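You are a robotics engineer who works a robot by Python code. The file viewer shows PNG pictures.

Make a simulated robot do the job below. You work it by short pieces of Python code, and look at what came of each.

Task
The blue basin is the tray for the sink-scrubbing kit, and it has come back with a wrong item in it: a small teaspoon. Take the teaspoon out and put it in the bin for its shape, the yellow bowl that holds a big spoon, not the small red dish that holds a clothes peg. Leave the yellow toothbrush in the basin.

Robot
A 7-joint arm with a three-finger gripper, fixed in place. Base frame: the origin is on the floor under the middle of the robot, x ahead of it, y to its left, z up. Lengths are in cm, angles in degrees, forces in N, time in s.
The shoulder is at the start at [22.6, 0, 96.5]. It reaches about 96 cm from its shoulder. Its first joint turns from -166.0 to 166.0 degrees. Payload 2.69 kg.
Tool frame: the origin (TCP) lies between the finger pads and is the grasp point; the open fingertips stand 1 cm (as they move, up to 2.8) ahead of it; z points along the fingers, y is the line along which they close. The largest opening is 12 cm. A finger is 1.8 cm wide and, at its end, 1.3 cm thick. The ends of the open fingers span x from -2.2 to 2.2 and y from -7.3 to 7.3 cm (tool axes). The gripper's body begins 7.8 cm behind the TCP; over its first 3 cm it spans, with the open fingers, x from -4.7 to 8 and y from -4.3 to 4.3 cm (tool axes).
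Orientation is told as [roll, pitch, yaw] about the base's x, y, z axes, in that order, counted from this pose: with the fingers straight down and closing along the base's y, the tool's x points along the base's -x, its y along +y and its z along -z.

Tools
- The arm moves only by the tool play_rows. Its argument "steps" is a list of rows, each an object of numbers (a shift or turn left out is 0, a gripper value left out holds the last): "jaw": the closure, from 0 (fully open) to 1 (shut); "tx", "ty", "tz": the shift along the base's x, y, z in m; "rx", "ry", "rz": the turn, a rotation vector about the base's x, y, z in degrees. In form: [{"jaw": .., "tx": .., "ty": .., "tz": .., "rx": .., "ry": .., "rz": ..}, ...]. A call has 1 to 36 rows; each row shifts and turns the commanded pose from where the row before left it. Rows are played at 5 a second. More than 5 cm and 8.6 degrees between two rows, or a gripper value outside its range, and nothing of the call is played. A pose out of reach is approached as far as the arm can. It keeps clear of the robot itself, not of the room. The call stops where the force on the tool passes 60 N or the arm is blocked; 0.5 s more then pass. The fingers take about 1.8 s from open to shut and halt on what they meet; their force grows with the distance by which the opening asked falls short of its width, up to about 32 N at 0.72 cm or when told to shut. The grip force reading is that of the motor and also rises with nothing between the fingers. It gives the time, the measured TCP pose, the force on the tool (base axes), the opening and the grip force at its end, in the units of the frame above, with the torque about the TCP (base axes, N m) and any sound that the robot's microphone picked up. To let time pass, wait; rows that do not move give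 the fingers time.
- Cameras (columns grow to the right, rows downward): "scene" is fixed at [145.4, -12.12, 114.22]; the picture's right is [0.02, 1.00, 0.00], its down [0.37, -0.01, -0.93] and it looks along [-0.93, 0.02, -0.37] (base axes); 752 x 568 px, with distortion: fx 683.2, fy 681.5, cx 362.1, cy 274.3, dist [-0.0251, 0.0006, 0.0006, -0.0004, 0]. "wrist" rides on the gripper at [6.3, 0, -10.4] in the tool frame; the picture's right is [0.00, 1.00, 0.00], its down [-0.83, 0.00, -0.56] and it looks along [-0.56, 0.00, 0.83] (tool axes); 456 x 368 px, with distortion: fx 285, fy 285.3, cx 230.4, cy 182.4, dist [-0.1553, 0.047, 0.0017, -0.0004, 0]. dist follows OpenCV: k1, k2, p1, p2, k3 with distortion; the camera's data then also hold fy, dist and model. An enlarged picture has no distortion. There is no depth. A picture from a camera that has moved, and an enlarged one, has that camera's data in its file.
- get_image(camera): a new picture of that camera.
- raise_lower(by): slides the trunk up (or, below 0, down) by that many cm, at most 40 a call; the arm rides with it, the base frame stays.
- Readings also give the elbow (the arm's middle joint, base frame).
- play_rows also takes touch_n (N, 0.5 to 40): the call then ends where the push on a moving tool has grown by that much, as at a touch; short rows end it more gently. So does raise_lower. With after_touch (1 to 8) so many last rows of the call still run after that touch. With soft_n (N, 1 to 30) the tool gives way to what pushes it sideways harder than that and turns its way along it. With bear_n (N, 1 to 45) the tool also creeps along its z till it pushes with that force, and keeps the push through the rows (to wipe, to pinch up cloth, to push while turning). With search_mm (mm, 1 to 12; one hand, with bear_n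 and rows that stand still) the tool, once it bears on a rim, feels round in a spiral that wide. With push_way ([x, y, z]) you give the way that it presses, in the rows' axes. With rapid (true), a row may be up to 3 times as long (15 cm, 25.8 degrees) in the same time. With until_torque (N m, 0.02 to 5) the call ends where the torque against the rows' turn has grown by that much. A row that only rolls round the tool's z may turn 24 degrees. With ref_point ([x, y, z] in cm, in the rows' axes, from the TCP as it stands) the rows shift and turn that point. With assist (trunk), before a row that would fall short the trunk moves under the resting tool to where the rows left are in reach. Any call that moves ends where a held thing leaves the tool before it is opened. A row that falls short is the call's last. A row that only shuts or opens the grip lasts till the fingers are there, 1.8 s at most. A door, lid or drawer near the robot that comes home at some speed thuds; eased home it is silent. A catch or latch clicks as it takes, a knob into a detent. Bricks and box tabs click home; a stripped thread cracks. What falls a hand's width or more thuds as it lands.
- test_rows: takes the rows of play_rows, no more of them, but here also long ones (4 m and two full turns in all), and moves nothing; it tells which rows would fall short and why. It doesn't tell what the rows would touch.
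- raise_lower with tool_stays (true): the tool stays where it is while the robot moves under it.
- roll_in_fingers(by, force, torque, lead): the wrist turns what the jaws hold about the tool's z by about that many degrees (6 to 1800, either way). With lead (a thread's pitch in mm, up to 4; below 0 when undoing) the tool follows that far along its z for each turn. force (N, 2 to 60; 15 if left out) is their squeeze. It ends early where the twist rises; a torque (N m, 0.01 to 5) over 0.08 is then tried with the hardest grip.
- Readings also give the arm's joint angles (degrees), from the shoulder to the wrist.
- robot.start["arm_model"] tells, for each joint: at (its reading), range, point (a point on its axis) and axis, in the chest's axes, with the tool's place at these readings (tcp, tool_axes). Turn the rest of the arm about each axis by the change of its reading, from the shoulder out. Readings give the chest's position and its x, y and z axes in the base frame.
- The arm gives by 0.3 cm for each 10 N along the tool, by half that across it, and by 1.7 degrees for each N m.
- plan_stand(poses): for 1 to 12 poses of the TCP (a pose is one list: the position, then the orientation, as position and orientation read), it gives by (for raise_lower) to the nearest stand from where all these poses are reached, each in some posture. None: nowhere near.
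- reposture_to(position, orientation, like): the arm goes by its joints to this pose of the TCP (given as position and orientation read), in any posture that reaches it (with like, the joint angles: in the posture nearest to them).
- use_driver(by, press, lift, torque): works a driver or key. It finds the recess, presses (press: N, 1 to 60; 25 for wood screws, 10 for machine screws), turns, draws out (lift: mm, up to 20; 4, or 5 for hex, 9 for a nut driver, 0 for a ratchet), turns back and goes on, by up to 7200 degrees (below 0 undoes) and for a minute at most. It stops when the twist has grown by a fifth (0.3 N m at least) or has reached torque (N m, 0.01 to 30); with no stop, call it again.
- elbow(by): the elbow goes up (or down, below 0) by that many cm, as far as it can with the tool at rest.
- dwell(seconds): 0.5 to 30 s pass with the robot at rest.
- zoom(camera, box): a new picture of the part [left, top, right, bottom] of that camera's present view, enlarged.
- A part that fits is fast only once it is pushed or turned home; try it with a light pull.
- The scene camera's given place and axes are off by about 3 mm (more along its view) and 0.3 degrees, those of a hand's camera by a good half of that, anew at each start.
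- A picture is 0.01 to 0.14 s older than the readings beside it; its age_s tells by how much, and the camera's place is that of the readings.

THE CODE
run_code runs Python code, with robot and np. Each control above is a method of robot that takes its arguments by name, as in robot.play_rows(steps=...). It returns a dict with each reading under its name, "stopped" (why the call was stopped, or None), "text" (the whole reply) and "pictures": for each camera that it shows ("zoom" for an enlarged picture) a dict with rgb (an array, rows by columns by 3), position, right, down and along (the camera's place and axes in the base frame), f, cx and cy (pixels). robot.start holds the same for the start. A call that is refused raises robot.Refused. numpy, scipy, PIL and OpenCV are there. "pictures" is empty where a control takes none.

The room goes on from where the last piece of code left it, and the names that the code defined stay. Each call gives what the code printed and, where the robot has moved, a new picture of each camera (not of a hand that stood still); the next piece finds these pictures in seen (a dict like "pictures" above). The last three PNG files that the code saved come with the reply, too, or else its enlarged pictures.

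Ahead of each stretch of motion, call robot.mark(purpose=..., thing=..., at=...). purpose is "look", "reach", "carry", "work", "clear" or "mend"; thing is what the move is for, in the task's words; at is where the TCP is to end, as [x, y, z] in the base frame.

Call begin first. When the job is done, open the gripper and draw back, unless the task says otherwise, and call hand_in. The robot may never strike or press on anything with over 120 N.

Request:
begin()

```text
The code runs in /workdir/runs/start0.
clock: 0.0
position: [41.34, -26.52, 105.58]
orientation: [0.0, 0.0, 0.0]
ft_force: [0.1, -0.5, -0.4]
wrist_torque: [-0.01, 0.0, 0.0]
width: 12.0
grasp_force: 0.1
joint angles: [-11.7, 115.5, 51.2, 112.0, -131.0, -111.3, -117.4]
elbow: [54.1, 3.87, 114.01]
trunk travel left (down, up): [-54.2, 7.1]
chest position: [12.57, -0.06, 96.47]
chest axes: [[1.0, -0.0002, 0.0], [0.0002, 1.0, 0.0], [0.0, 0.0, 1.0]]
at 0 s; pictures: scene, wrist
```

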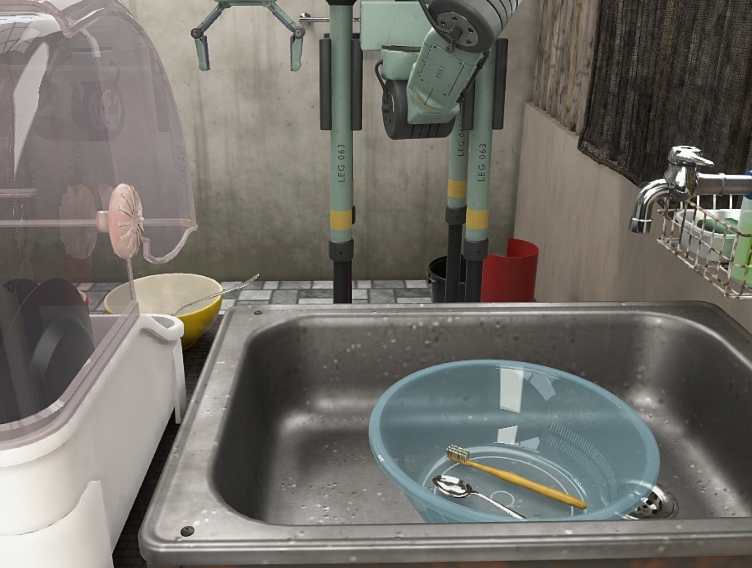

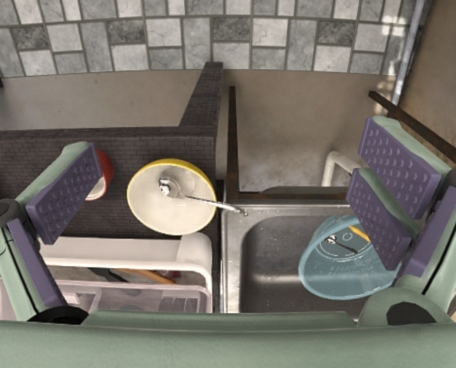

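```python
print(robot.start.keys())
for k,v in robot.start.items():
    if k not in('pictures','text'): print(k,v)
for c,p in robot.start['pictures'].items():
    print(c,{k:v for k,v in p.items() if k!='rgb'})
z1=robot.zoom(camera='scene',box=[410,410,610,550])
z2=robot.zoom(camera='wrist',box=[290,200,390,290])
z3=robot.zoom(camera='scene',box=[70,230,290,390])
for z in (z1,z2,z3):
    print({k:v for k,v in z['pictures']['zoom'].items() if k!='rgb'}, z['pictures']['zoom']['rgb'].shape)
```

```text
dict_keys(['stopped', 'text', 'clock', 'position', 'orientation', 'ft_force', 'wrist_torque', 'width', 'grasp_force', 'joint angles', 'elbow', 'trunk travel left (down, up)', 'chest position', 'chest axes', 'pictures', 'arm_model'])
stopped None
clock 0.0
position [41.34, -26.52, 105.58]
orientation [0.0, 0.0, 0.0]
ft_force [0.1, -0.5, -0.4]
wrist_torque [-0.01, 0.0, 0.0]
width 12.0
grasp_force 0.1
joint angles [-11.7, 115.5, 51.2, 112.0, -131.0, -111.3, -117.4]
elbow [54.1, 3.87, 114.01]
trunk travel left (down, up) [-54.2, 7.1]
chest position [12.57, -0.06, 96.47]
chest axes [[1.0, -0.0002, 0.0], [0.0002, 1.0, 0.0], [0.0, 0.0, 1.0]]
arm_model {'at': [-11.75, 115.48, 51.19, 111.95, -130.97, -111.32, -117.38], 'range': [[-164.0, 164.0], [-66.0, 124.0], [-147.0, 147.0], [2.0, 147.0], [-164.0, 164.0], [-115.0, 115.0], [-172.0, 172.0]], 'point': [[10.0, 0.0, 10.0], [10.0, 0.0, 0.0], [19.55, 1.99, 4.65], [41.45, 3.73, 17.48], [39.27, -6.27, 23.83], [28.79, -26.52, 32.74], [28.78, -26.53, 25.74]], 'axis': [[0.0, 0.0, -1.0], [0.2036, -0.9791, 0.0], [0.8838, 0.1838, 0.4302], [0.4558, -0.5454, -0.7034], [-0.4281, -0.8272, 0.364], [-0.8881, 0.4597, 0.0002], [-0.0004, -0.0003, -1.0]], 'slides': [False, False, False, False, False, False, False], 'tcp': [28.78, -26.53, 9.2], 'tool_axes':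 [[-1.0, -0.0003, 0.0004], [-0.0003, 1.0, -0.0003], [-0.0004, -0.0003, -1.0]]}
scene {'position': array([145.4 , -12.12, 114.22]), 'right': array([0.0198, 0.9998, 0.    ]), 'down': array([ 0.3729, -0.0074, -0.9279]), 'along': array([-0.9277,  0.0183, -0.3729]), 'f': 683.2, 'cx': 362.1, 'cy': 274.3, 'fy': 681.5, 'dist': array([-0.0251,  0.0006,  0.0006, -0.0004,  0.    ]), 'model': 'radial', 'age_s': 0.104}
wrist {'position': array([ 35.11, -26.62, 115.92]), 'right': array([-4.4e-03,  1.0e+00, -4.0e-04]), 'down': array([0.8321, 0.0039, 0.5545]), 'along': array([ 0.5545,  0.0021, -0.8321]), 'f': 285.0, 'cx': 230.4, 'cy': 182.4, 'fy': 285.3, 'dist': array([-0.1553,  0.047 ,  0.0017, -0.0004,  0.    ]), 'model': 'radial', 'age_s': 0.132}
{'position': array([145.4 , -12.12, 114.22]), 'right': array([0.0198, 0.9998, 0.    ]), 'down': array([ 0.3729, -0.0074, -0.9279]), 'along': array([-0.9277,  0.0183, -0.3729]), 'f': 2545.6, 'cx': -178.8, 'cy': -488.7, 'age_s': 0.104} (567, 752, 3)
{'position': array([ 35.11, -26.62, 115.92]), 'right': array([-4.4e-03,  1.0e+00, -4.0e-04]), 'down': array([0.8321, 0.0039, 0.5545]), 'along': array([ 0.5545,  0.0021, -0.8321]), 'f': 1090.5, 'cx': -214.5, 'cy': -67.6, 'age_s': 0.132} (373, 456, 3)
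{'position': array([145.4 , -12.12, 114.22]), 'right': array([0.0198, 0.9998, 0.    ]), 'down': array([ 0.3729, -0.0074, -0.9279]), 'along': array([-0.9277,  0.0183, -0.3729]), 'f': 2320.9, 'cx': 996.9, 'cy': 161.6, 'age_s': 0.104} (567, 752, 3)
at 0 s; pictures: 002_zoom.png, 003_zoom.png, 004_zoom.png
```

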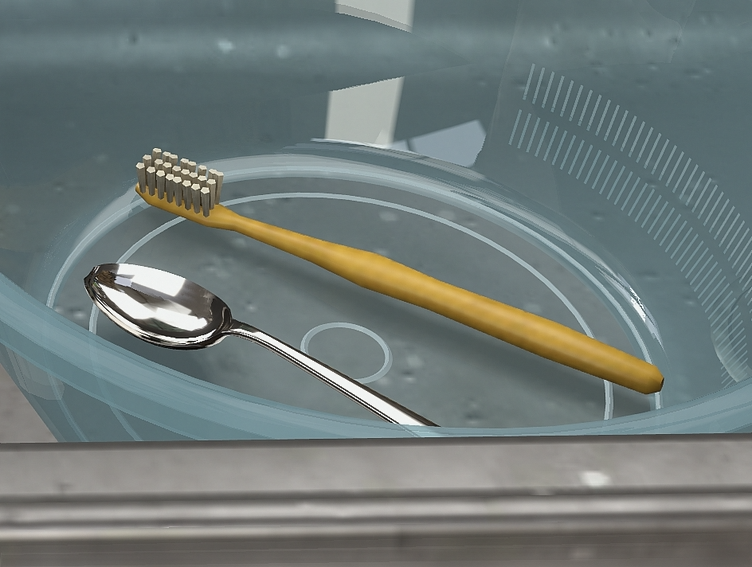

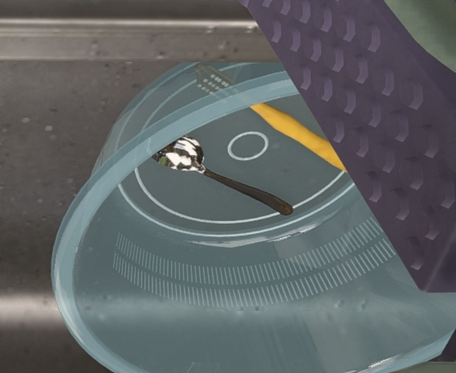

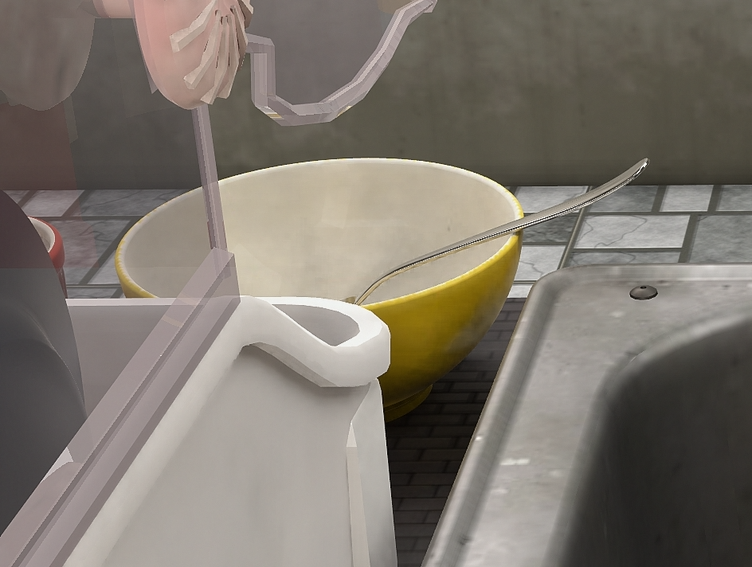

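```python
import cv2
from PIL import Image
def ray(p,u,v):
    if 'dist' in p:
        K=np.array([[p['f'],0,p['cx']],[0,p['fy'],p['cy']],[0,0,1]])
        x,y=cv2.undistortPointsIter(np.array([[[u,v]]],float),K,np.array(p['dist']),None,None,(3,100,1e-9))[0,0]
    else:
        x,y=(u-p['cx'])/p['f'],(v-p['cy'])/p['f']
    d=x*np.array(p['right'])+y*np.array(p['down'])+np.array(p['along'])
    return np.array(p['position'],float),d/np.linalg.norm(d)
def tri(*rs):
    A=np.zeros((3,3));b=np.zeros(3)
    for o,d in rs:
        M=np.eye(3)-np.outer(d,d);A+=M;b+=M@o
    X=np.linalg.solve(A,b)
    return X.round(2),[round(float(np.linalg.norm(np.cross(X-o,d))),2) for o,d in rs]
def onz(p,u,v,z):
    o,d=ray(p,u,v);return (o+d*(z-o[2])/d[2]).round(2)
def proj(p,X):
    d=np.array(X,float)-p['position'];x,y,z=d@p['right'],d@p['down'],d@p['along']
    x/=z;y/=z
    if 'dist' in p:
        k1,k2,p1,p2,k3=p['dist'];r=x*x+y*y;s=1+k1*r+k2*r*r
        x,y=x*s+2*p1*x*y+p2*(r+2*x*x),y*s+p1*(r+2*y*y)+2*p2*x*y
    return np.array([p['f']*x+p['cx'],p.get('fy',p['f'])*y+p['cy']])
S0=robot.start['pictures']['scene'];W0=robot.start['pictures']['wrist']
Z1,Z2,Z3=[z['pictures']['zoom'] for z in (z1,z2,z3)]
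print('ring centre',tri(ray(Z1,346,353),ray(Z2,248,146)))
print('spoon neck',tri(ray(Z1,232,326),ray(Z2,204,170)))
print('brush head',tri(ray(Z1,180,170),ray(Z2,213,78)))
print('big spoon end',tri(ray(Z3,645,162),ray(W0,246,214)))
z4=robot.zoom(camera='wrist',box=[110,140,260,260]);Z4=z4['pictures']['zoom']
z5=robot.zoom(camera='scene',box=[350,330,690,560]);Z5=z5['pictures']['zoom']
z6=robot.zoom(camera='scene',box=[160,0,340,130]);Z6=z6['pictures']['zoom']
```

```text
ring centre (array([86.43,  4.12, 64.07]), [0.13, 0.13])
spoon neck (array([87.  ,  0.73, 65.63]), [0.01, 0.01])
brush head (array([79.5,  0.1, 65.3]), [0.33, 0.33])
big spoon end (array([ 63.92, -23.93,  81.56]), [0.14, 0.14])
at 0 s; pictures: 005_zoom.png, 006_zoom.png, 007_zoom.png
```

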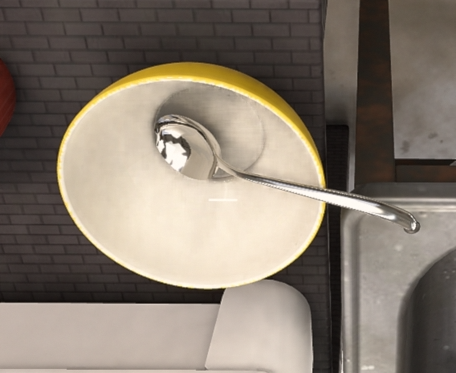

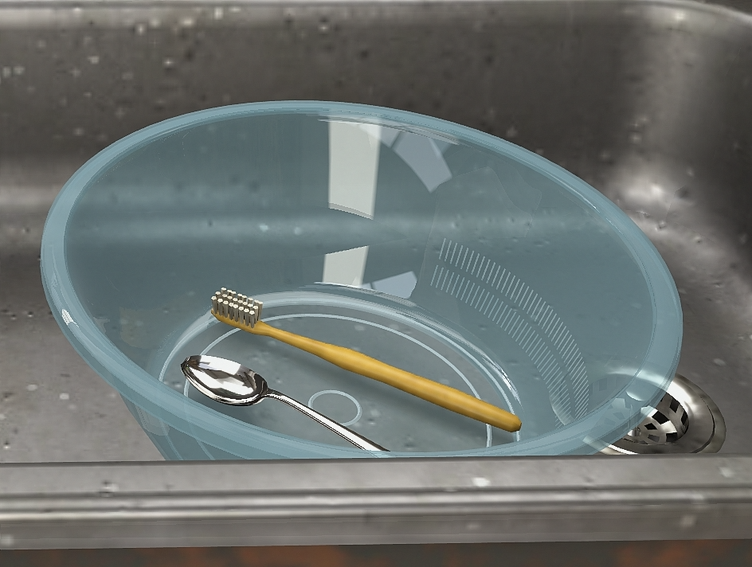

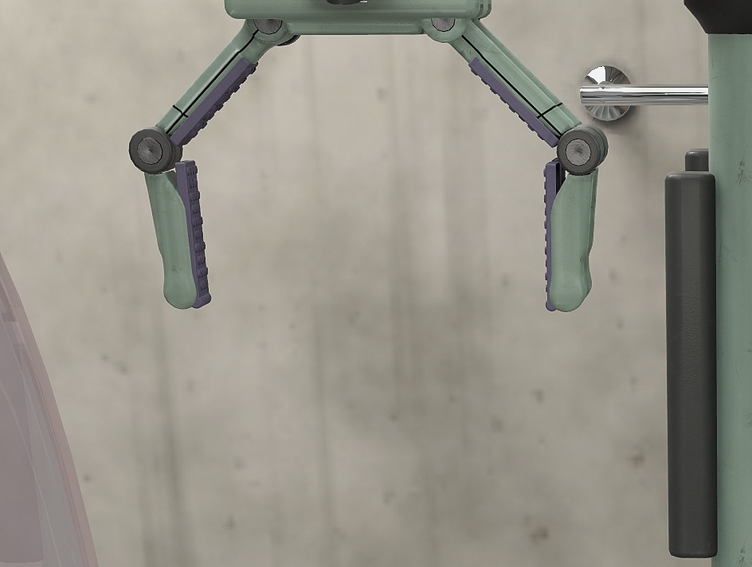

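```python
from scipy.optimize import least_squares
def fitcirc(obs,x0):
    def res(q):
        r=[]
        for p,pts in obs:
            for u,v in pts:
                o,d=ray(p,u,v);X=o+d*(q[2]-o[2])/d[2]
                r.append(np.hypot(X[0]-q[0],X[1]-q[1])-q[3])
        return r
    s=least_squares(res,x0);return s.x.round(2),np.round(s.fun,2)
print('basin',fitcirc([(Z5,[(41,260),(310,100),(683,320),(150,130),(500,140),(620,220),(100,372),(640,410)]),(Z2,[(52,265),(100,170),(200,98),(280,70),(85,345)])],[86,4,75,14]))
print('bowl',fitcirc([(Z3,[(115,260),(370,157),(524,220),(250,173),(450,167),(450,283)]),(Z4,[(57,165),(180,76),(327,195),(225,289),(100,245),(100,95),(280,115)])],[60,-35,78,8]))
for z in (64.5,65,65.5):
    print(z,'handle end',onz(Z2,291,210,z),'neck',onz(Z2,204,170,z),onz(Z1,232,326,z),'tip',onz(Z1,86,279,z),'hid',onz(Z1,420,423,z),'brush',onz(Z1,138,190,z),onz(Z1,660,382,z))
# sink rim
print('sink corner screw',onz(S0,258,313,78),onz(S0,187,531,78), onz(S0,700,303,78))
print('sink rim wrist',onz(W0,226,207,78),onz(W0,340,207,78))
print('tap',[onz(S0,638,230,z) for z in (85,88,90,92)])
```

```text
basin (array([86.02,  4.18, 72.85, 14.65]), array([-0.21,  0.32,  0.13, -0.34,  0.14, -0.33,  0.06, -0.05,  0.14,
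        0.  ,  0.05,  0.  ,  0.09]))
bowl (array([ 63.87, -36.19,  78.8 ,   7.43]), array([ 0.04,  0.17,  0.1 , -0.03, -0.08,  0.09,  0.09, -0.01, -0.03,
        0.1 , -0.28,  0.11, -0.26]))
64.5 handle end [91.97  8.1  64.5 ] neck [88.17  1.33 64.5 ] [85.64  1.04 64.5 ] tip [83.46 -2.97 64.5 ] hid [89.74  5.56 64.5 ] brush [79.21 -0.84 64.5 ] [88.24 12.75 64.5 ]
65 handle end [91.42  7.76 65.  ] neck [87.65  1.06 65.  ] [86.24  0.91 65.  ] tip [84.08 -3.07 65.  ] hid [90.3   5.39 65.  ] brush [79.87 -0.95 65.  ] [88.81 12.5  65.  ]
65.5 handle end [90.87  7.42 65.5 ] neck [87.14  0.79 65.5 ] [86.84  0.77 65.5 ] tip [84.7  -3.16 65.5 ] hid [90.86  5.21 65.5 ] brush [80.54 -1.06 65.5 ] [89.39 12.25 65.5 ]
sink corner screw [ 68.   -23.57  78.  ] [105.79 -24.22  78.  ] [66.11 33.22 78.  ]
sink rim wrist [ 65.4  -27.25  78.  ] [65.41 -7.43 78.  ]
tap [array([57.04, 27.61, 85.  ]), array([66.12, 23.53, 88.  ]), array([72.16, 20.81, 90.  ]), array([78.21, 18.09, 92.  ])]
at 0 s; pictures: none, as the robot has not moved
```

```python
from scipy.spatial.transform import Rotation as Rot, Slerp
R0=np.diag([-1.,1,-1])
def Rof(o): return Rot.from_euler('xyz',o,degrees=True)
def bez(P,t):
    P=[np.array(p,float) for p in P]
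    while len(P)>1: P=[(1-t)*a+t*b for a,b in zip(P[:-1],P[1:])]
    return P[0]
def sm(t): 
    t=np.clip(t,0,1); return t*t*(3-2*t)
def path(P,o0,o1,n,j0=None,j1=None,rspan=(0,1),jspan=(0,1)):
    T=np.linspace(0,1,400);C=np.array([bez(P,t) for t in T]);L=np.r_[0,np.cumsum(np.linalg.norm(np.diff(C,axis=0),axis=1))]
    sl=Slerp([0,1],Rot.concatenate([Rof(o0),Rof(o1)]))
    rows=[];pp=C[0];rp=Rof(o0);poses=[]
    for i in range(1,n+1):
        s=sm(i/n);p=np.array([np.interp(s*L[-1],L,C[:,k]) for k in range(3)])
        r=sl(float(sm((i/n-rspan[0])/(rspan[1]-rspan[0]))))
        d=(p-pp)/100;rv=(r*rp.inv()).as_rotvec(degrees=True)
        row=dict(tx=float(d[0]),ty=float(d[1]),tz=float(d[2]),rx=float(rv[0]),ry=float(rv[1]),rz=float(rv[2]))
        if j1 is not None: row['jaw']=float(j0+(j1-j0)*np.clip((i/n-jspan[0])/(jspan[1]-jspan[0]),0,1))
        rows.append(row);poses.append((p,r));pp=p;rp=r
    print('max step',max(100*np.linalg.norm([r['tx'],r['ty'],r['tz']]) for r in rows).round(2),max(np.linalg.norm([r['rx'],r['ry'],r['rz']]) for r in rows).round(2))
    return rows,poses
p0=robot.start['position']
hov=[88.2,2.7,75.5]
rows,poses=path([p0,[62,-8,103],[88.2,2.7,94],hov],[0,0,0],[0,0,57.5],24,0,0.68,rspan=(0,0.9),jspan=(0.2,0.8))
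print(robot.test_rows(steps=rows)['text'])
for p,r in poses[::2]: print(p.round(1),r.as_euler('xyz',degrees=True).round(0),proj(S0,p+[0,0,20]).round())
print(robot.plan_stand(poses=[[88.2,2.7,66.5,0,0,57.5],[88.2,2.7,85,0,0,57.5],[65,-36,78,0,-30,10],[65,-36,88,0,-30,10]])['text'])
print('rack corner',tri(ray(Z3,375,315),ray(Z4,295,290)))
```

```text
max step 4.25 3.99
every row is in reach
[ 41.6 -26.3 105.5] [0. 0. 0.] [242. -87.]
[ 43.5 -24.6 105.3] [0. 0. 3.] [253. -87.]
[ 47.1 -21.6 104.7] [0. 0. 8.] [273. -85.]
[ 52.1 -17.8 103.7] [ 0.  0. 14.] [300. -81.]
[ 58.2 -13.6 102.2] [ 0.  0. 22.] [334. -72.]
[64.9 -9.3 99.9] [ 0.  0. 30.] [373. -55.]
[71.8 -5.4 96.9] [ 0.  0. 37.] [415. -27.]
[78.2 -2.  92.9] [ 0.  0. 45.] [457.  17.]
[83.4  0.6 88.1] [ 0.  0. 51.] [492.  76.]
[86.7  2.  82.9] [ 0.  0. 55.] [512. 142.]
[88.   2.6 78.4] [ 0.  0. 57.] [518. 196.]
[88.2  2.7 75.8] [ 0.  0. 58.] [517. 225.]
by: 0.0
rack corner (array([ 71.66, -31.66,  78.83]), [0.77, 0.77])
at 0 s; pictures: scene, wrist
```

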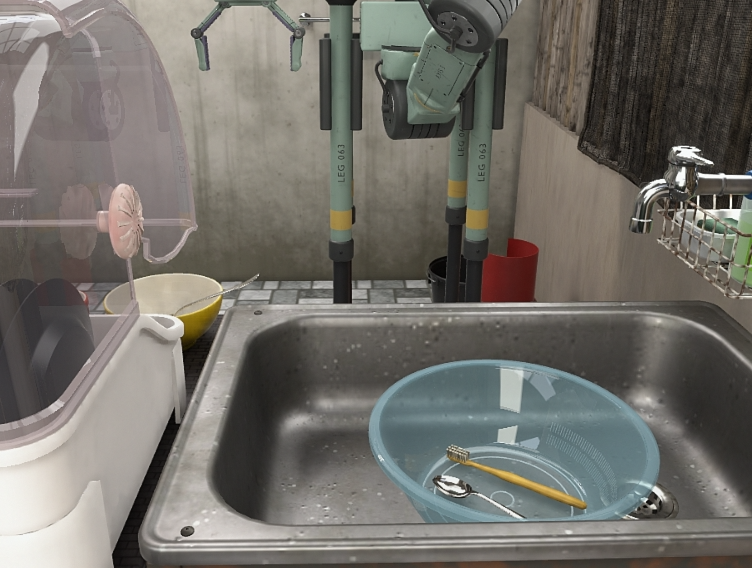

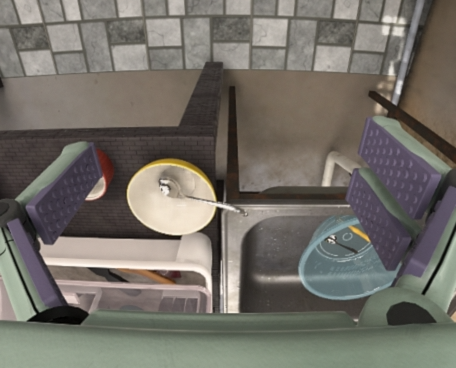

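```python
robot.mark(purpose='reach',thing='teaspoon',at=hov)
r=robot.play_rows(steps=rows)
print(r['text'])
```

```text
clock: 5.2
position: [88.33, 2.79, 75.64]
orientation: [-0.1, 0.2, 57.5]
ft_force: [-0.6, 0.2, -0.9]
wrist_torque: [0.01, 0.0, 0.02]
width: 3.77
grasp_force: 0.0
joint angles: [-32.5, 93.4, 91.1, 60.1, -93.7, -90.7, -85.2]
elbow: [54.8, 16.23, 98.58]
joints allow a turn about the tool's z of: [250.0, -90.0]
trunk travel left (down, up): [-54.2, 7.1]
chest position: [12.55, -0.04, 96.47]
chest axes: [[1.0, 0.0, 0.0], [0.0, 1.0, 0.0], [0.0, 0.0, 1.0]]
at 5 s; pictures: scene, wrist
```

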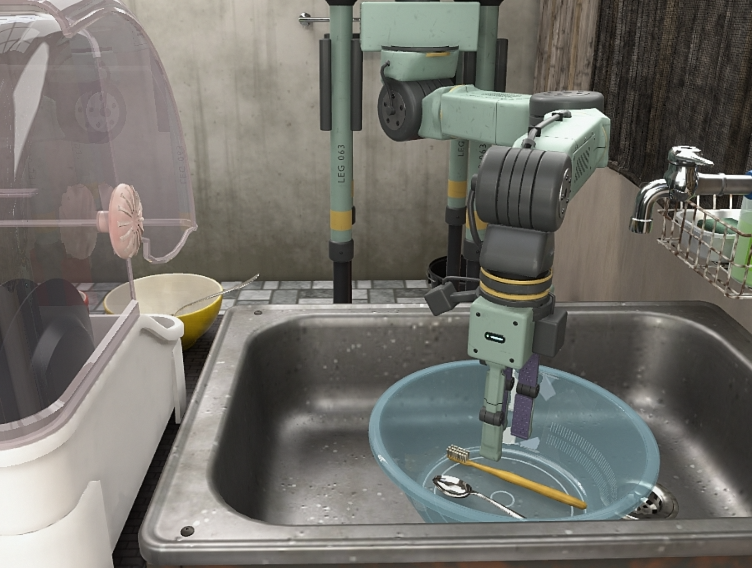

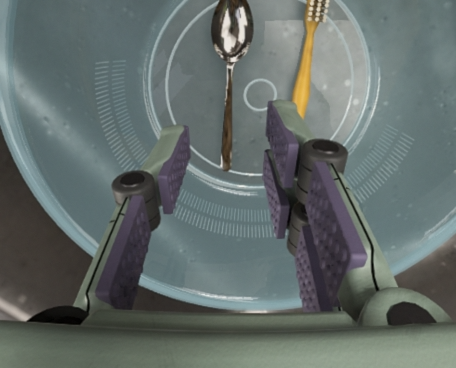

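```python
W1=seen['wrist'];S1=seen['scene']
Z7=robot.zoom(camera='wrist',box=[140,0,360,180])['pictures']['zoom']
Z8=robot.zoom(camera='scene',box=[420,380,600,530])['pictures']['zoom']
Image.fromarray(Z7['rgb']).resize((Z7['rgb'].shape[1]*2,Z7['rgb'].shape[0]*2),Image.LANCZOS).save('a.png')
Image.fromarray(Z8['rgb']).save('b.png')
print({k:v for k,v in Z7.items() if k!='rgb'},Z7['rgb'].shape)
```

```text
{'position': array([85.09, -2.57, 86.05]), 'right': array([-0.8467,  0.5321, -0.0012]), 'down': array([0.4426, 0.7054, 0.5536]), 'along': array([ 0.2953,  0.4682, -0.8328]), 'f': 534.0, 'cx': 185.8, 'cy': 377.0, 'age_s': 0.107} (373, 456, 3)
at 5 s; pictures: a.png, b.png
```

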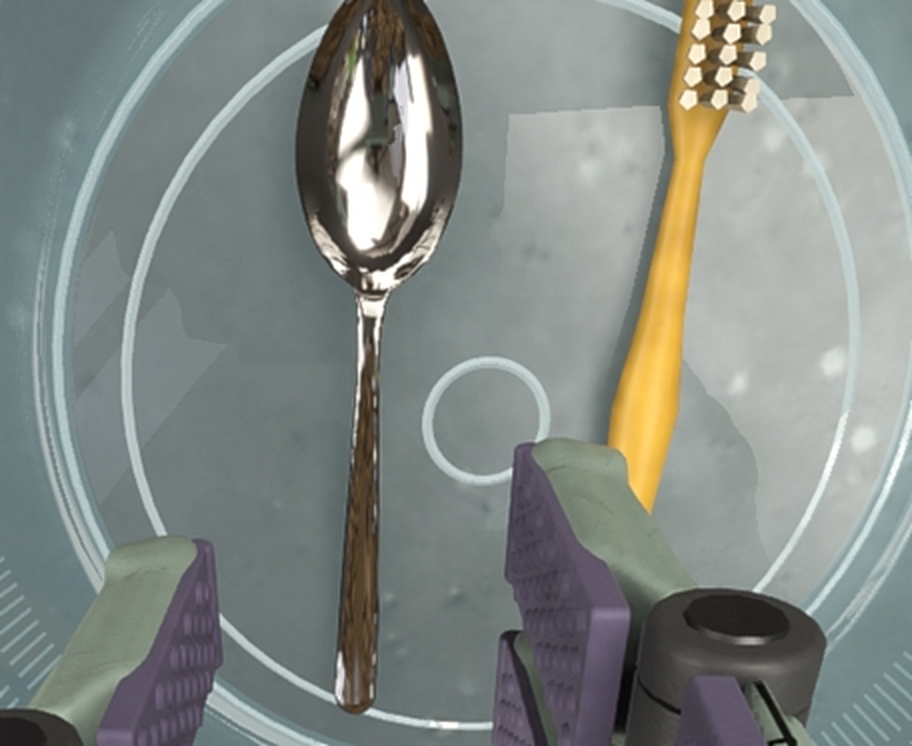

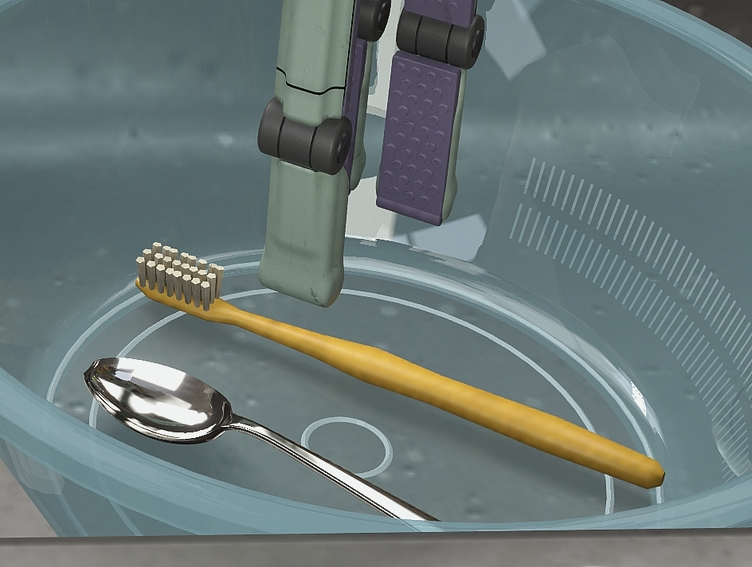

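```python
h=lambda u,v:ray(Z7,(u-.5)/2,(v-.5)/2)
print('ring',tri(h(486,420),ray(Z8,346.5,447)),tri(h(486,420),ray(Z2,248,146)))
print('neck',tri(h(372,296),ray(Z8,231,420)),tri(h(372,296),ray(Z2,204,170)))
print('end',tri(h(355,712),ray(Z2,292,211)))
# handle points: scene rays against the plane of the handle seen from the wrist
o,d1=h(371,310);_,d2=h(356,700);n=np.cross(d1,d2)
for uv in [(86,372),(231,420),(260,431),(300,456),(350,484),(410,515)]:
    a,d=ray(Z8,*uv);print(uv,(a+d*((o-a)@n)/(d@n)).round(2))
print('brush',tri(h(690,160),ray(Z8,240,318)), tri(h(645,415),ray(Z8,370,364)))
# fingertip of the far finger: pad's lower corner
print('tip',tri(h(500,634),ray(Z8,376,206)), tri(h(108,552),ray(Z8,262,287)))
for v,u in((296,372),(400,368),(500,364),(712,355)): print(v,onz(Z7,(u-.5)/2,(v-.5)/2,65.0))
```

```text
ring (array([86.53,  4.12, 64.22]), [0.09, 0.09]) (array([86.56,  4.1 , 63.89]), [0.02, 0.02])
neck (array([87.1 ,  0.63, 65.73]), [0.06, 0.06]) (array([87.08,  0.67, 65.58]), [0.08, 0.08])
end (array([92.59,  8.53, 64.03]), [0.02, 0.02])
(86, 372) [84.55 -3.13 65.43]
(231, 420) [87.17  0.67 65.79]
(260, 431) [87.67  1.4  65.81]
(300, 456) [88.37  2.42 65.51]
(350, 484) [89.22  3.66 65.25]
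(410, 515) [90.22  5.11 65.03]
brush (array([81.31,  1.9 , 64.77]), [0.1, 0.1]) (array([83.8 ,  5.4 , 64.97]), [0.03, 0.03])
tip (array([87.2 ,  4.13, 72.95]), [0.08, 0.08]) (array([90.9 ,  0.31, 73.13]), [0.09, 0.09])
296 [87.16  0.68 65.  ]
400 [88.23  2.23 65.  ]
500 [89.37  3.89 65.  ]
712 [92.26  8.06 65.  ]
at 5 s; pictures: none, as the robot has not moved
```

```python
g=[88.93,3.26,67.1]
rows,_=path([r['position'],[88.93,3.26,72],g],r['orientation'],[0,0,55.2],14,0.68,0.76,rspan=(0,0.7),jspan=(0,0.6))
robot.mark(purpose='reach',thing='teaspoon',at=g)
r=robot.play_rows(steps=rows,touch_n=3)
print(r['text'])
Z9=robot.zoom(camera='scene',box=[420,400,600,540])['pictures']['zoom']
```

```text
max step 0.91 0.35
clock: 9.4
position: [88.78, 3.17, 67.24]
orientation: [0.3, 0.0, 55.4]
ft_force: [-0.9, -0.6, 2.9]
wrist_torque: [-0.08, 0.01, -0.02]
width: 2.89
grasp_force: 0.1
joint angles: [-31.3, 86.5, 94.2, 57.1, -89.2, -84.8, -81.4]
elbow: [55.18, 15.58, 94.08]
joints allow a turn about the tool's z of: [250.0, -90.0]
trunk travel left (down, up): [-54.2, 7.1]
chest position: [12.57, 0.04, 96.76]
chest axes: [[1.0, 0.0, 0.0003], [0.0, 1.0, 0.0], [-0.0003, 0.0, 1.0]]
at 9 s; pictures: scene, wrist, 016_zoom.png
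```

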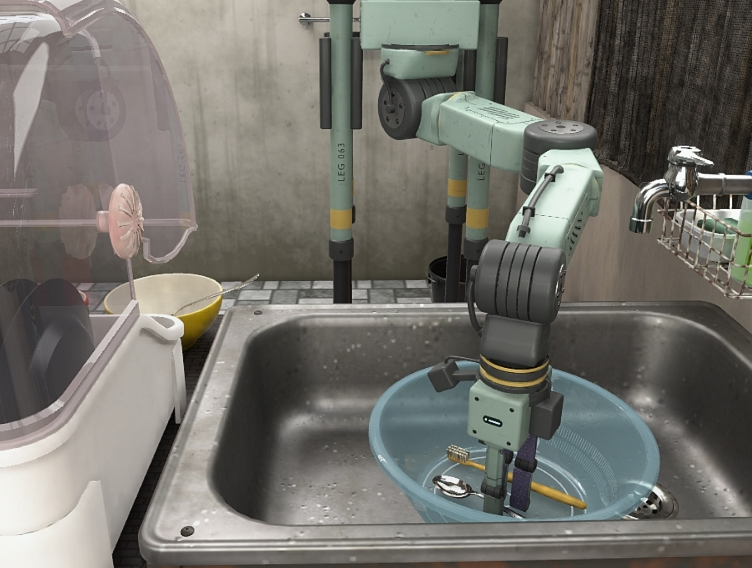

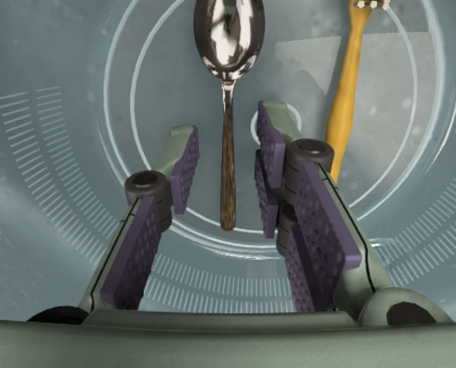

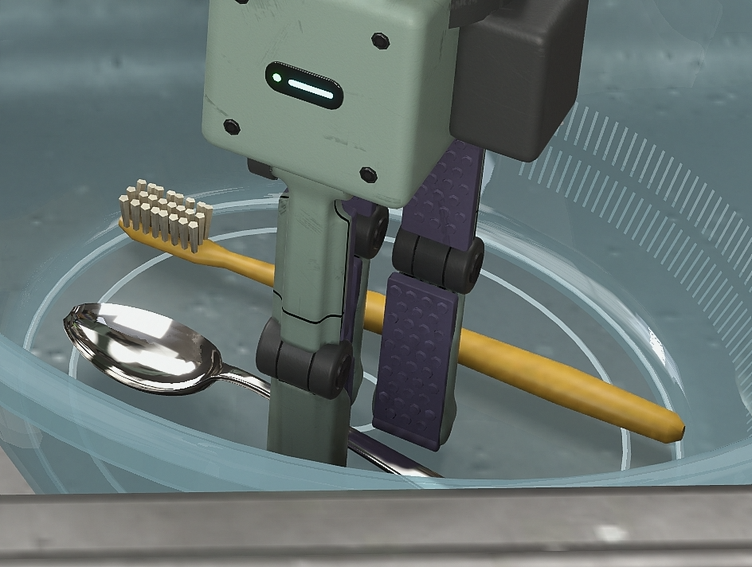

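```python
robot.mark(purpose='reach',thing='teaspoon',at=[88.8,3.2,67.3])
r=robot.play_rows(steps=[dict(jaw=0.82,tz=0.0007),dict(jaw=0.88),dict(jaw=0.94),dict(jaw=1.0),dict(jaw=1.0)])
print(r['text'])
Z9=robot.zoom(camera='scene',box=[420,400,600,540])['pictures']['zoom']
```

```text
clock: 11.5
position: [88.77, 3.2, 67.21]
orientation: [0.2, 0.0, 55.4]
ft_force: [0.4, 0.1, -0.1]
mean force: [-0.04, 0.1, 0.11]
wrist_torque: [0.02, -0.01, 0.02]
width: 0.71
grasp_force: 31.9
joint angles: [-31.4, 86.4, 94.2, 57.2, -89.1, -84.7, -81.5]
elbow: [55.09, 15.61, 94.32]
joints allow a turn about the tool's z of: [250.0, -90.0]
trunk travel left (down, up): [-54.2, 7.1]
chest position: [12.59, 0.04, 96.75]
chest axes: [[1.0, 0.0, 0.0], [0.0, 1.0, 0.0], [0.0, 0.0, 1.0]]
at 12 s; pictures: scene, wrist, 019_zoom.png
```

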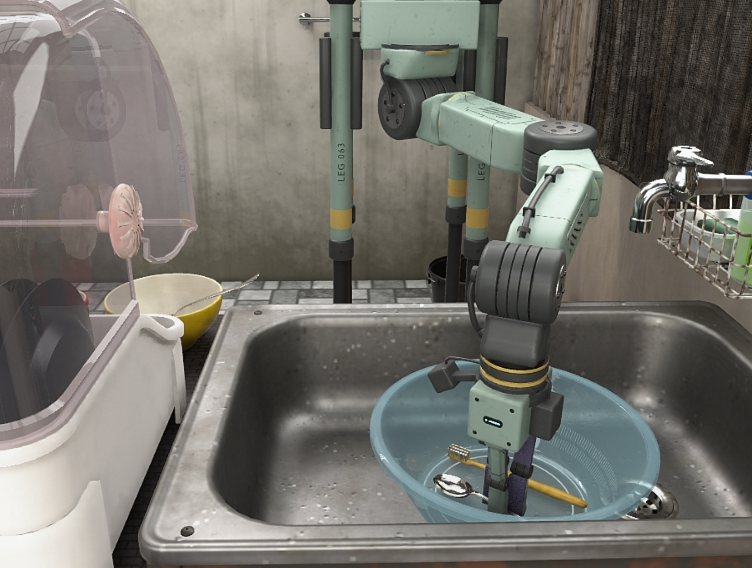

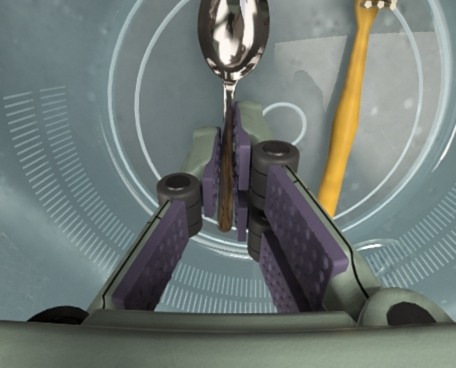

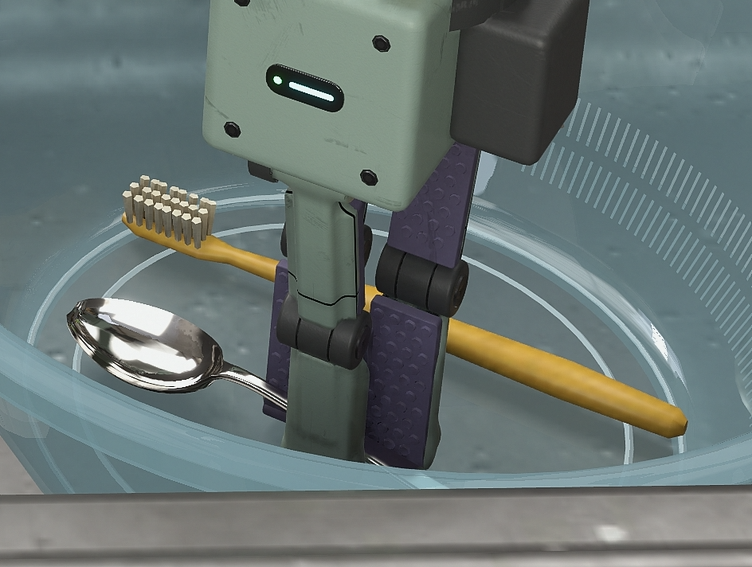

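```python
W2=seen['wrist']
Za=robot.zoom(camera='scene',box=[95,250,245,363])['pictures']['zoom']
Image.fromarray(Z4['rgb']).resize((456*2,373*2),Image.LANCZOS).save('a.png')
Image.fromarray(W0['rgb'][130:330,0:280]).resize((1120,800),Image.LANCZOS).save('b.png')
Image.fromarray(Za['rgb']).save('c.png')
ax=(np.array([63.87,-36.19,0]),np.array([0,0,1.]))
print('bottom',tri(ray(Z4,210,131),ax))
for z in (72,72.5,73,74): print(z,'big tip',onz(Z4,160,120,z),'neck',onz(Z4,222,170,z),'bottom edge',onz(Z4,264,140,z))
print('big at rim',onz(Z4,325,196,79))
for z in (78,79,80,82): print(z,'white edge',onz(W0,130,238,z),'clear edge',onz(W0,130,260,z),onz(W0,207,272,z))
def onx(p,u,v,x):
    o,d=ray(p,u,v);return (o+d*(x-o[0])/d[0]).round(1)
for x in (75,77,80): print(x,[onx(S0,u,v,x) for u,v in((197,228),(185,140),(160,60),(115,0),(137,303))])
print(tri(ray(S0,137,303),ray(W0,207,288)))
```

```text
bottom (array([ 63.86, -36.23,  72.72]), [0.04, 0.04])
72 big tip [ 63.51 -39.47  72.  ] neck [ 67.35 -35.96  72.  ] bottom edge [ 64.99 -33.08  72.  ]
72.5 big tip [ 63.19 -39.32  72.5 ] neck [ 66.99 -35.85  72.5 ] bottom edge [ 64.65 -33.01  72.5 ]
73 big tip [ 62.86 -39.18  73.  ] neck [ 66.62 -35.75  73.  ] bottom edge [ 64.31 -32.94  73.  ]
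74 big tip [ 62.22 -38.89  74.  ] neck [ 65.89 -35.53  74.  ] bottom edge [ 63.63 -32.79  74.  ]
big at rim [ 63.98 -28.89  79.  ]
78 white edge [ 73.06 -45.44  78.  ] clear edge [ 79.31 -46.77  78.  ] [ 82.56 -31.25  78.  ]
79 white edge [ 72.06 -44.94  79.  ] clear edge [ 78.15 -46.24  79.  ] [ 81.31 -31.13  79.  ]
80 white edge [ 71.06 -44.45  80.  ] clear edge [ 76.98 -45.71  80.  ] [ 80.06 -31.    80.  ]
82 white edge [ 69.06 -43.45  82.  ] clear edge [ 74.65 -44.64  82.  ] [ 77.56 -30.76  82.  ]
75 [array([ 75. , -28.5,  91.5]), array([ 75. , -28.9, 101. ]), array([ 75. , -30.6, 108.9]), array([ 75. , -34.3, 114.5]), array([ 75. , -36. ,  82.6])]
77 [array([ 77. , -28.1,  92.1]), array([ 77. , -28.4, 101.3]), array([ 77. , -30.1, 109. ]), array([ 77. , -33.7, 114.4]), array([ 77. , -35.4,  83.5])]
80 [array([ 80. , -27.4,  93.1]), array([ 80. , -27.7, 101.9]), array([ 80. , -29.3, 109.3]), array([ 80. , -32.8, 114.4]), array([ 80. , -34.3,  84.9])]
(array([ 80.2 , -32.47,  84.47]), [1.85, 1.85])
at 12 s; pictures: a.png, b.png, c.png
```

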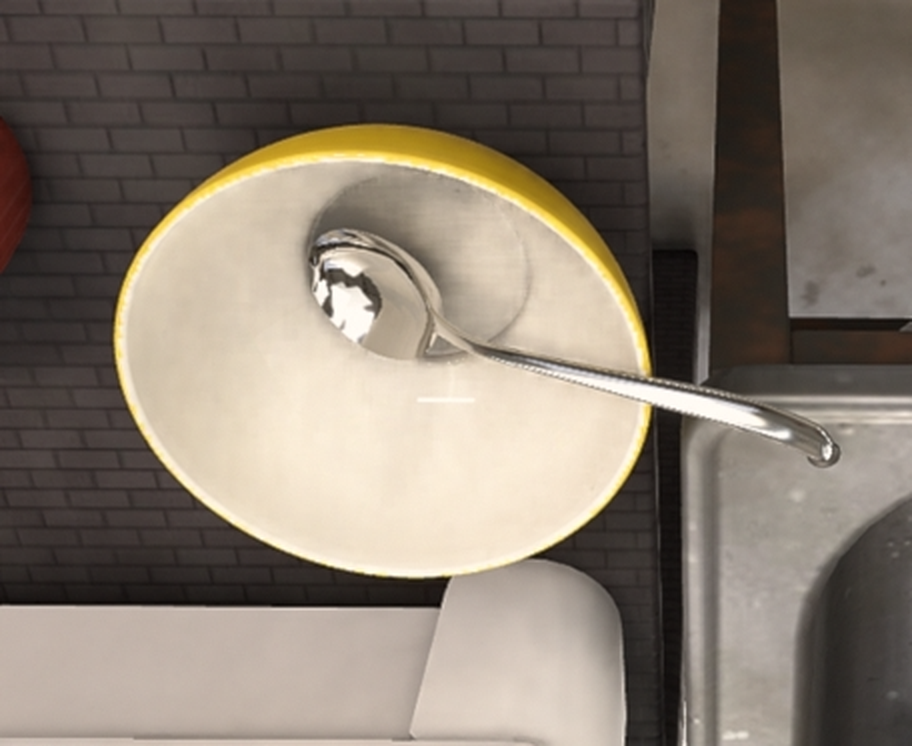

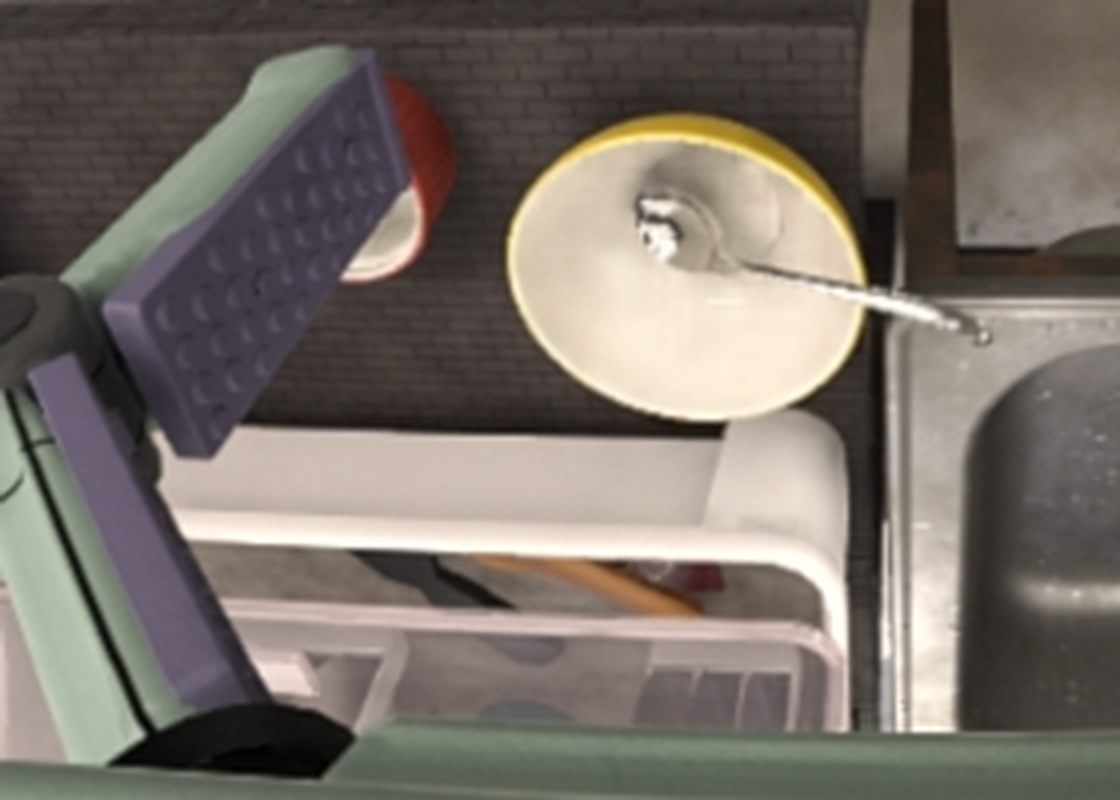

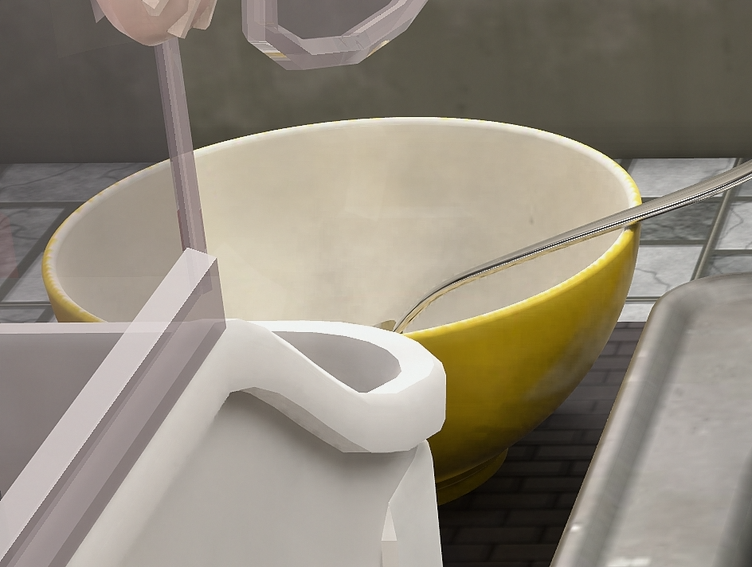

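```python
print('big neck',tri(ray(Za,400,328),ray(Z4,217,163)),'bend',tri(ray(Za,450,280),ray(Z4,243,175)))
hov2=[62.5,-37.3,86]
rows,poses=path([r['position'],[88.8,3.2,94],[66,2,91],[60,-27,93],hov2],r['orientation'],[0,-26,0],30,rspan=(0.2,0.95))
print(robot.test_rows(steps=rows)['text'])
for p,q in poses[1::2]:
    M=q.as_matrix()@R0
    print(p.round(1),q.as_euler('xyz',degrees=True).round(0),'tip',(p+M@[7.6,0,2]).round(1),'end',(p+M@[-6.3,0,2.7]).round(1),'cam',(p+M@[9,0,-10]).round(1))
```

```text
big neck (array([ 63.95, -35.24,  75.88]), [0.14, 0.14]) bend (array([ 63.89, -33.68,  77.2 ]), [0.0, 0.0])
max step 3.39 4.05
every row is in reach
[88.8  3.2 68.1] [ 0.  0. 55.] tip [84.4 -3.1 66.1] end [92.3  8.4 65.4] cam [83.7 -4.2 78.1]
[88.6  3.2 70.5] [ 0.  0. 55.] tip [84.3 -3.1 68.5] end [92.2  8.4 67.8] cam [83.6 -4.2 80.5]
[88.1  3.1 74.2] [ 0.  0. 55.] tip [83.8 -3.1 72.2] end [91.7  8.3 71.5] cam [83.  -4.3 84.2]
[86.6  2.8 78.8] [-0. -1. 54.] tip [82.2 -3.3 76.8] end [90.3  7.9 76.2] cam [81.3 -4.5 88.7]
[83.7  1.9 83.6] [-1. -2. 51.] tip [79.  -4.  81.3] end [87.7  6.8 81.1] cam [77.7 -5.3 93.2]
[79.3 -0.4 87.4] [-2. -4. 46.] tip [74.1 -5.8 84.8] end [83.8  4.2 85.2] cam [72.3 -7.2 96.7]
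[74.3 -4.2 89.7] [-3. -7. 40.] tip [68.8 -8.9 86.7] end [79.5 -0.1 87.8] cam [ 66.2 -10.4  98.4]
[69.9 -9.2 90.7] [ -3. -11.  33.] tip [ 64.  -13.2  87.3] end [75.6 -5.7 89.2] cam [ 60.7 -14.6  98.8]
[ 66.5 -14.9  90.9] [ -3. -14.  26.] tip [ 60.3 -18.   87.1] end [ 72.7 -12.1  89.8] cam [ 56.2 -19.3  98.3]
[ 64.1 -20.7  90.5] [ -3. -18.  19.] tip [ 57.8 -22.9  86.3] end [ 70.6 -18.7  89.9] cam [ 52.9 -23.9  97.3]
[ 62.7 -26.2  89.8] [ -2. -21.  12.] tip [ 56.5 -27.6  85.2] end [ 69.4 -24.9  89.5] cam [ 50.9 -28.3  95.9]
[ 62.1 -30.9  88.7] [ -1. -23.   6.] tip [ 56.  -31.6  83.9] end [ 68.9 -30.2  88.8] cam [ 49.9 -32.   94.3]
[ 62.1 -34.4  87.5] [ -0. -25.   2.] tip [ 56.1 -34.6  82.5] end [ 68.9 -34.2  87.8] cam [ 49.7 -34.8  92.7]
[ 62.3 -36.6  86.5] [ -0. -26.   0.] tip [ 56.4 -36.6  81.3] end [ 69.2 -36.6  86.8] cam [ 49.9 -36.6  91.5]
[ 62.5 -37.3  86. ] [ -0. -26.   0.] tip [ 56.5 -37.3  80.9] end [ 69.3 -37.3  86.3] cam [ 50.  -37.3  91. ]
at 12 s; pictures: scene, wrist
```

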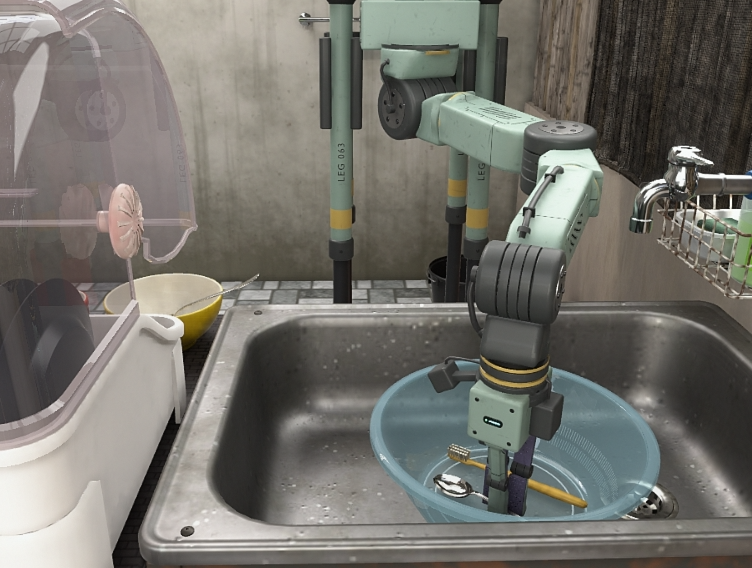

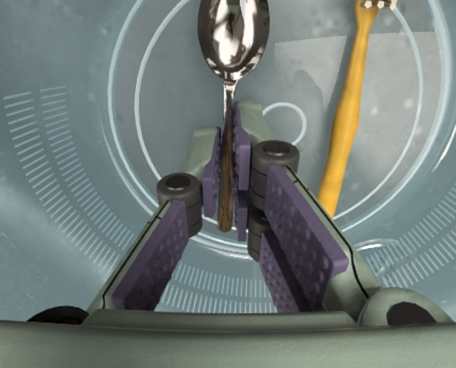

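```python
hov2=[62.7,-37.7,86]
rows,poses=path([r['position'],[88.8,3.2,94],[66,2,91],[60,-27,93.5],hov2],r['orientation'],[0,-26,0],30,rspan=(0.2,0.95))
robot.mark(purpose='carry',thing='teaspoon',at=hov2)
r=robot.play_rows(steps=rows)
print(r['text'])
Zb=robot.zoom(camera='scene',box=[80,210,270,353])['pictures']['zoom']
Zc=robot.zoom(camera='wrist',box=[110,0,380,218])['pictures']['zoom']
```

```text
max step 3.41 4.05
clock: 17.9
position: [62.59, -37.69, 85.97]
orientation: [-0.1, -26.2, -0.1]
ft_force: [-0.2, 0.6, 0.6]
wrist_torque: [-0.01, -0.02, -0.02]
width: 0.71
grasp_force: 31.0
joint angles: [-3.1, 108.8, 88.4, 105.8, -83.0, -91.9, -102.6]
elbow: [56.78, -1.66, 108.11]
joints allow a turn about the tool's z of: [270.0, -70.0]
trunk travel left (down, up): [-54.2, 7.1]
chest position: [12.69, 0.08, 96.46]
chest axes: [[1.0, 0.0, 0.0], [0.0, 1.0, 0.0], [0.0, 0.0, 1.0]]
at 18 s; pictures: scene, wrist, 025_zoom.png, 026_zoom.png
```

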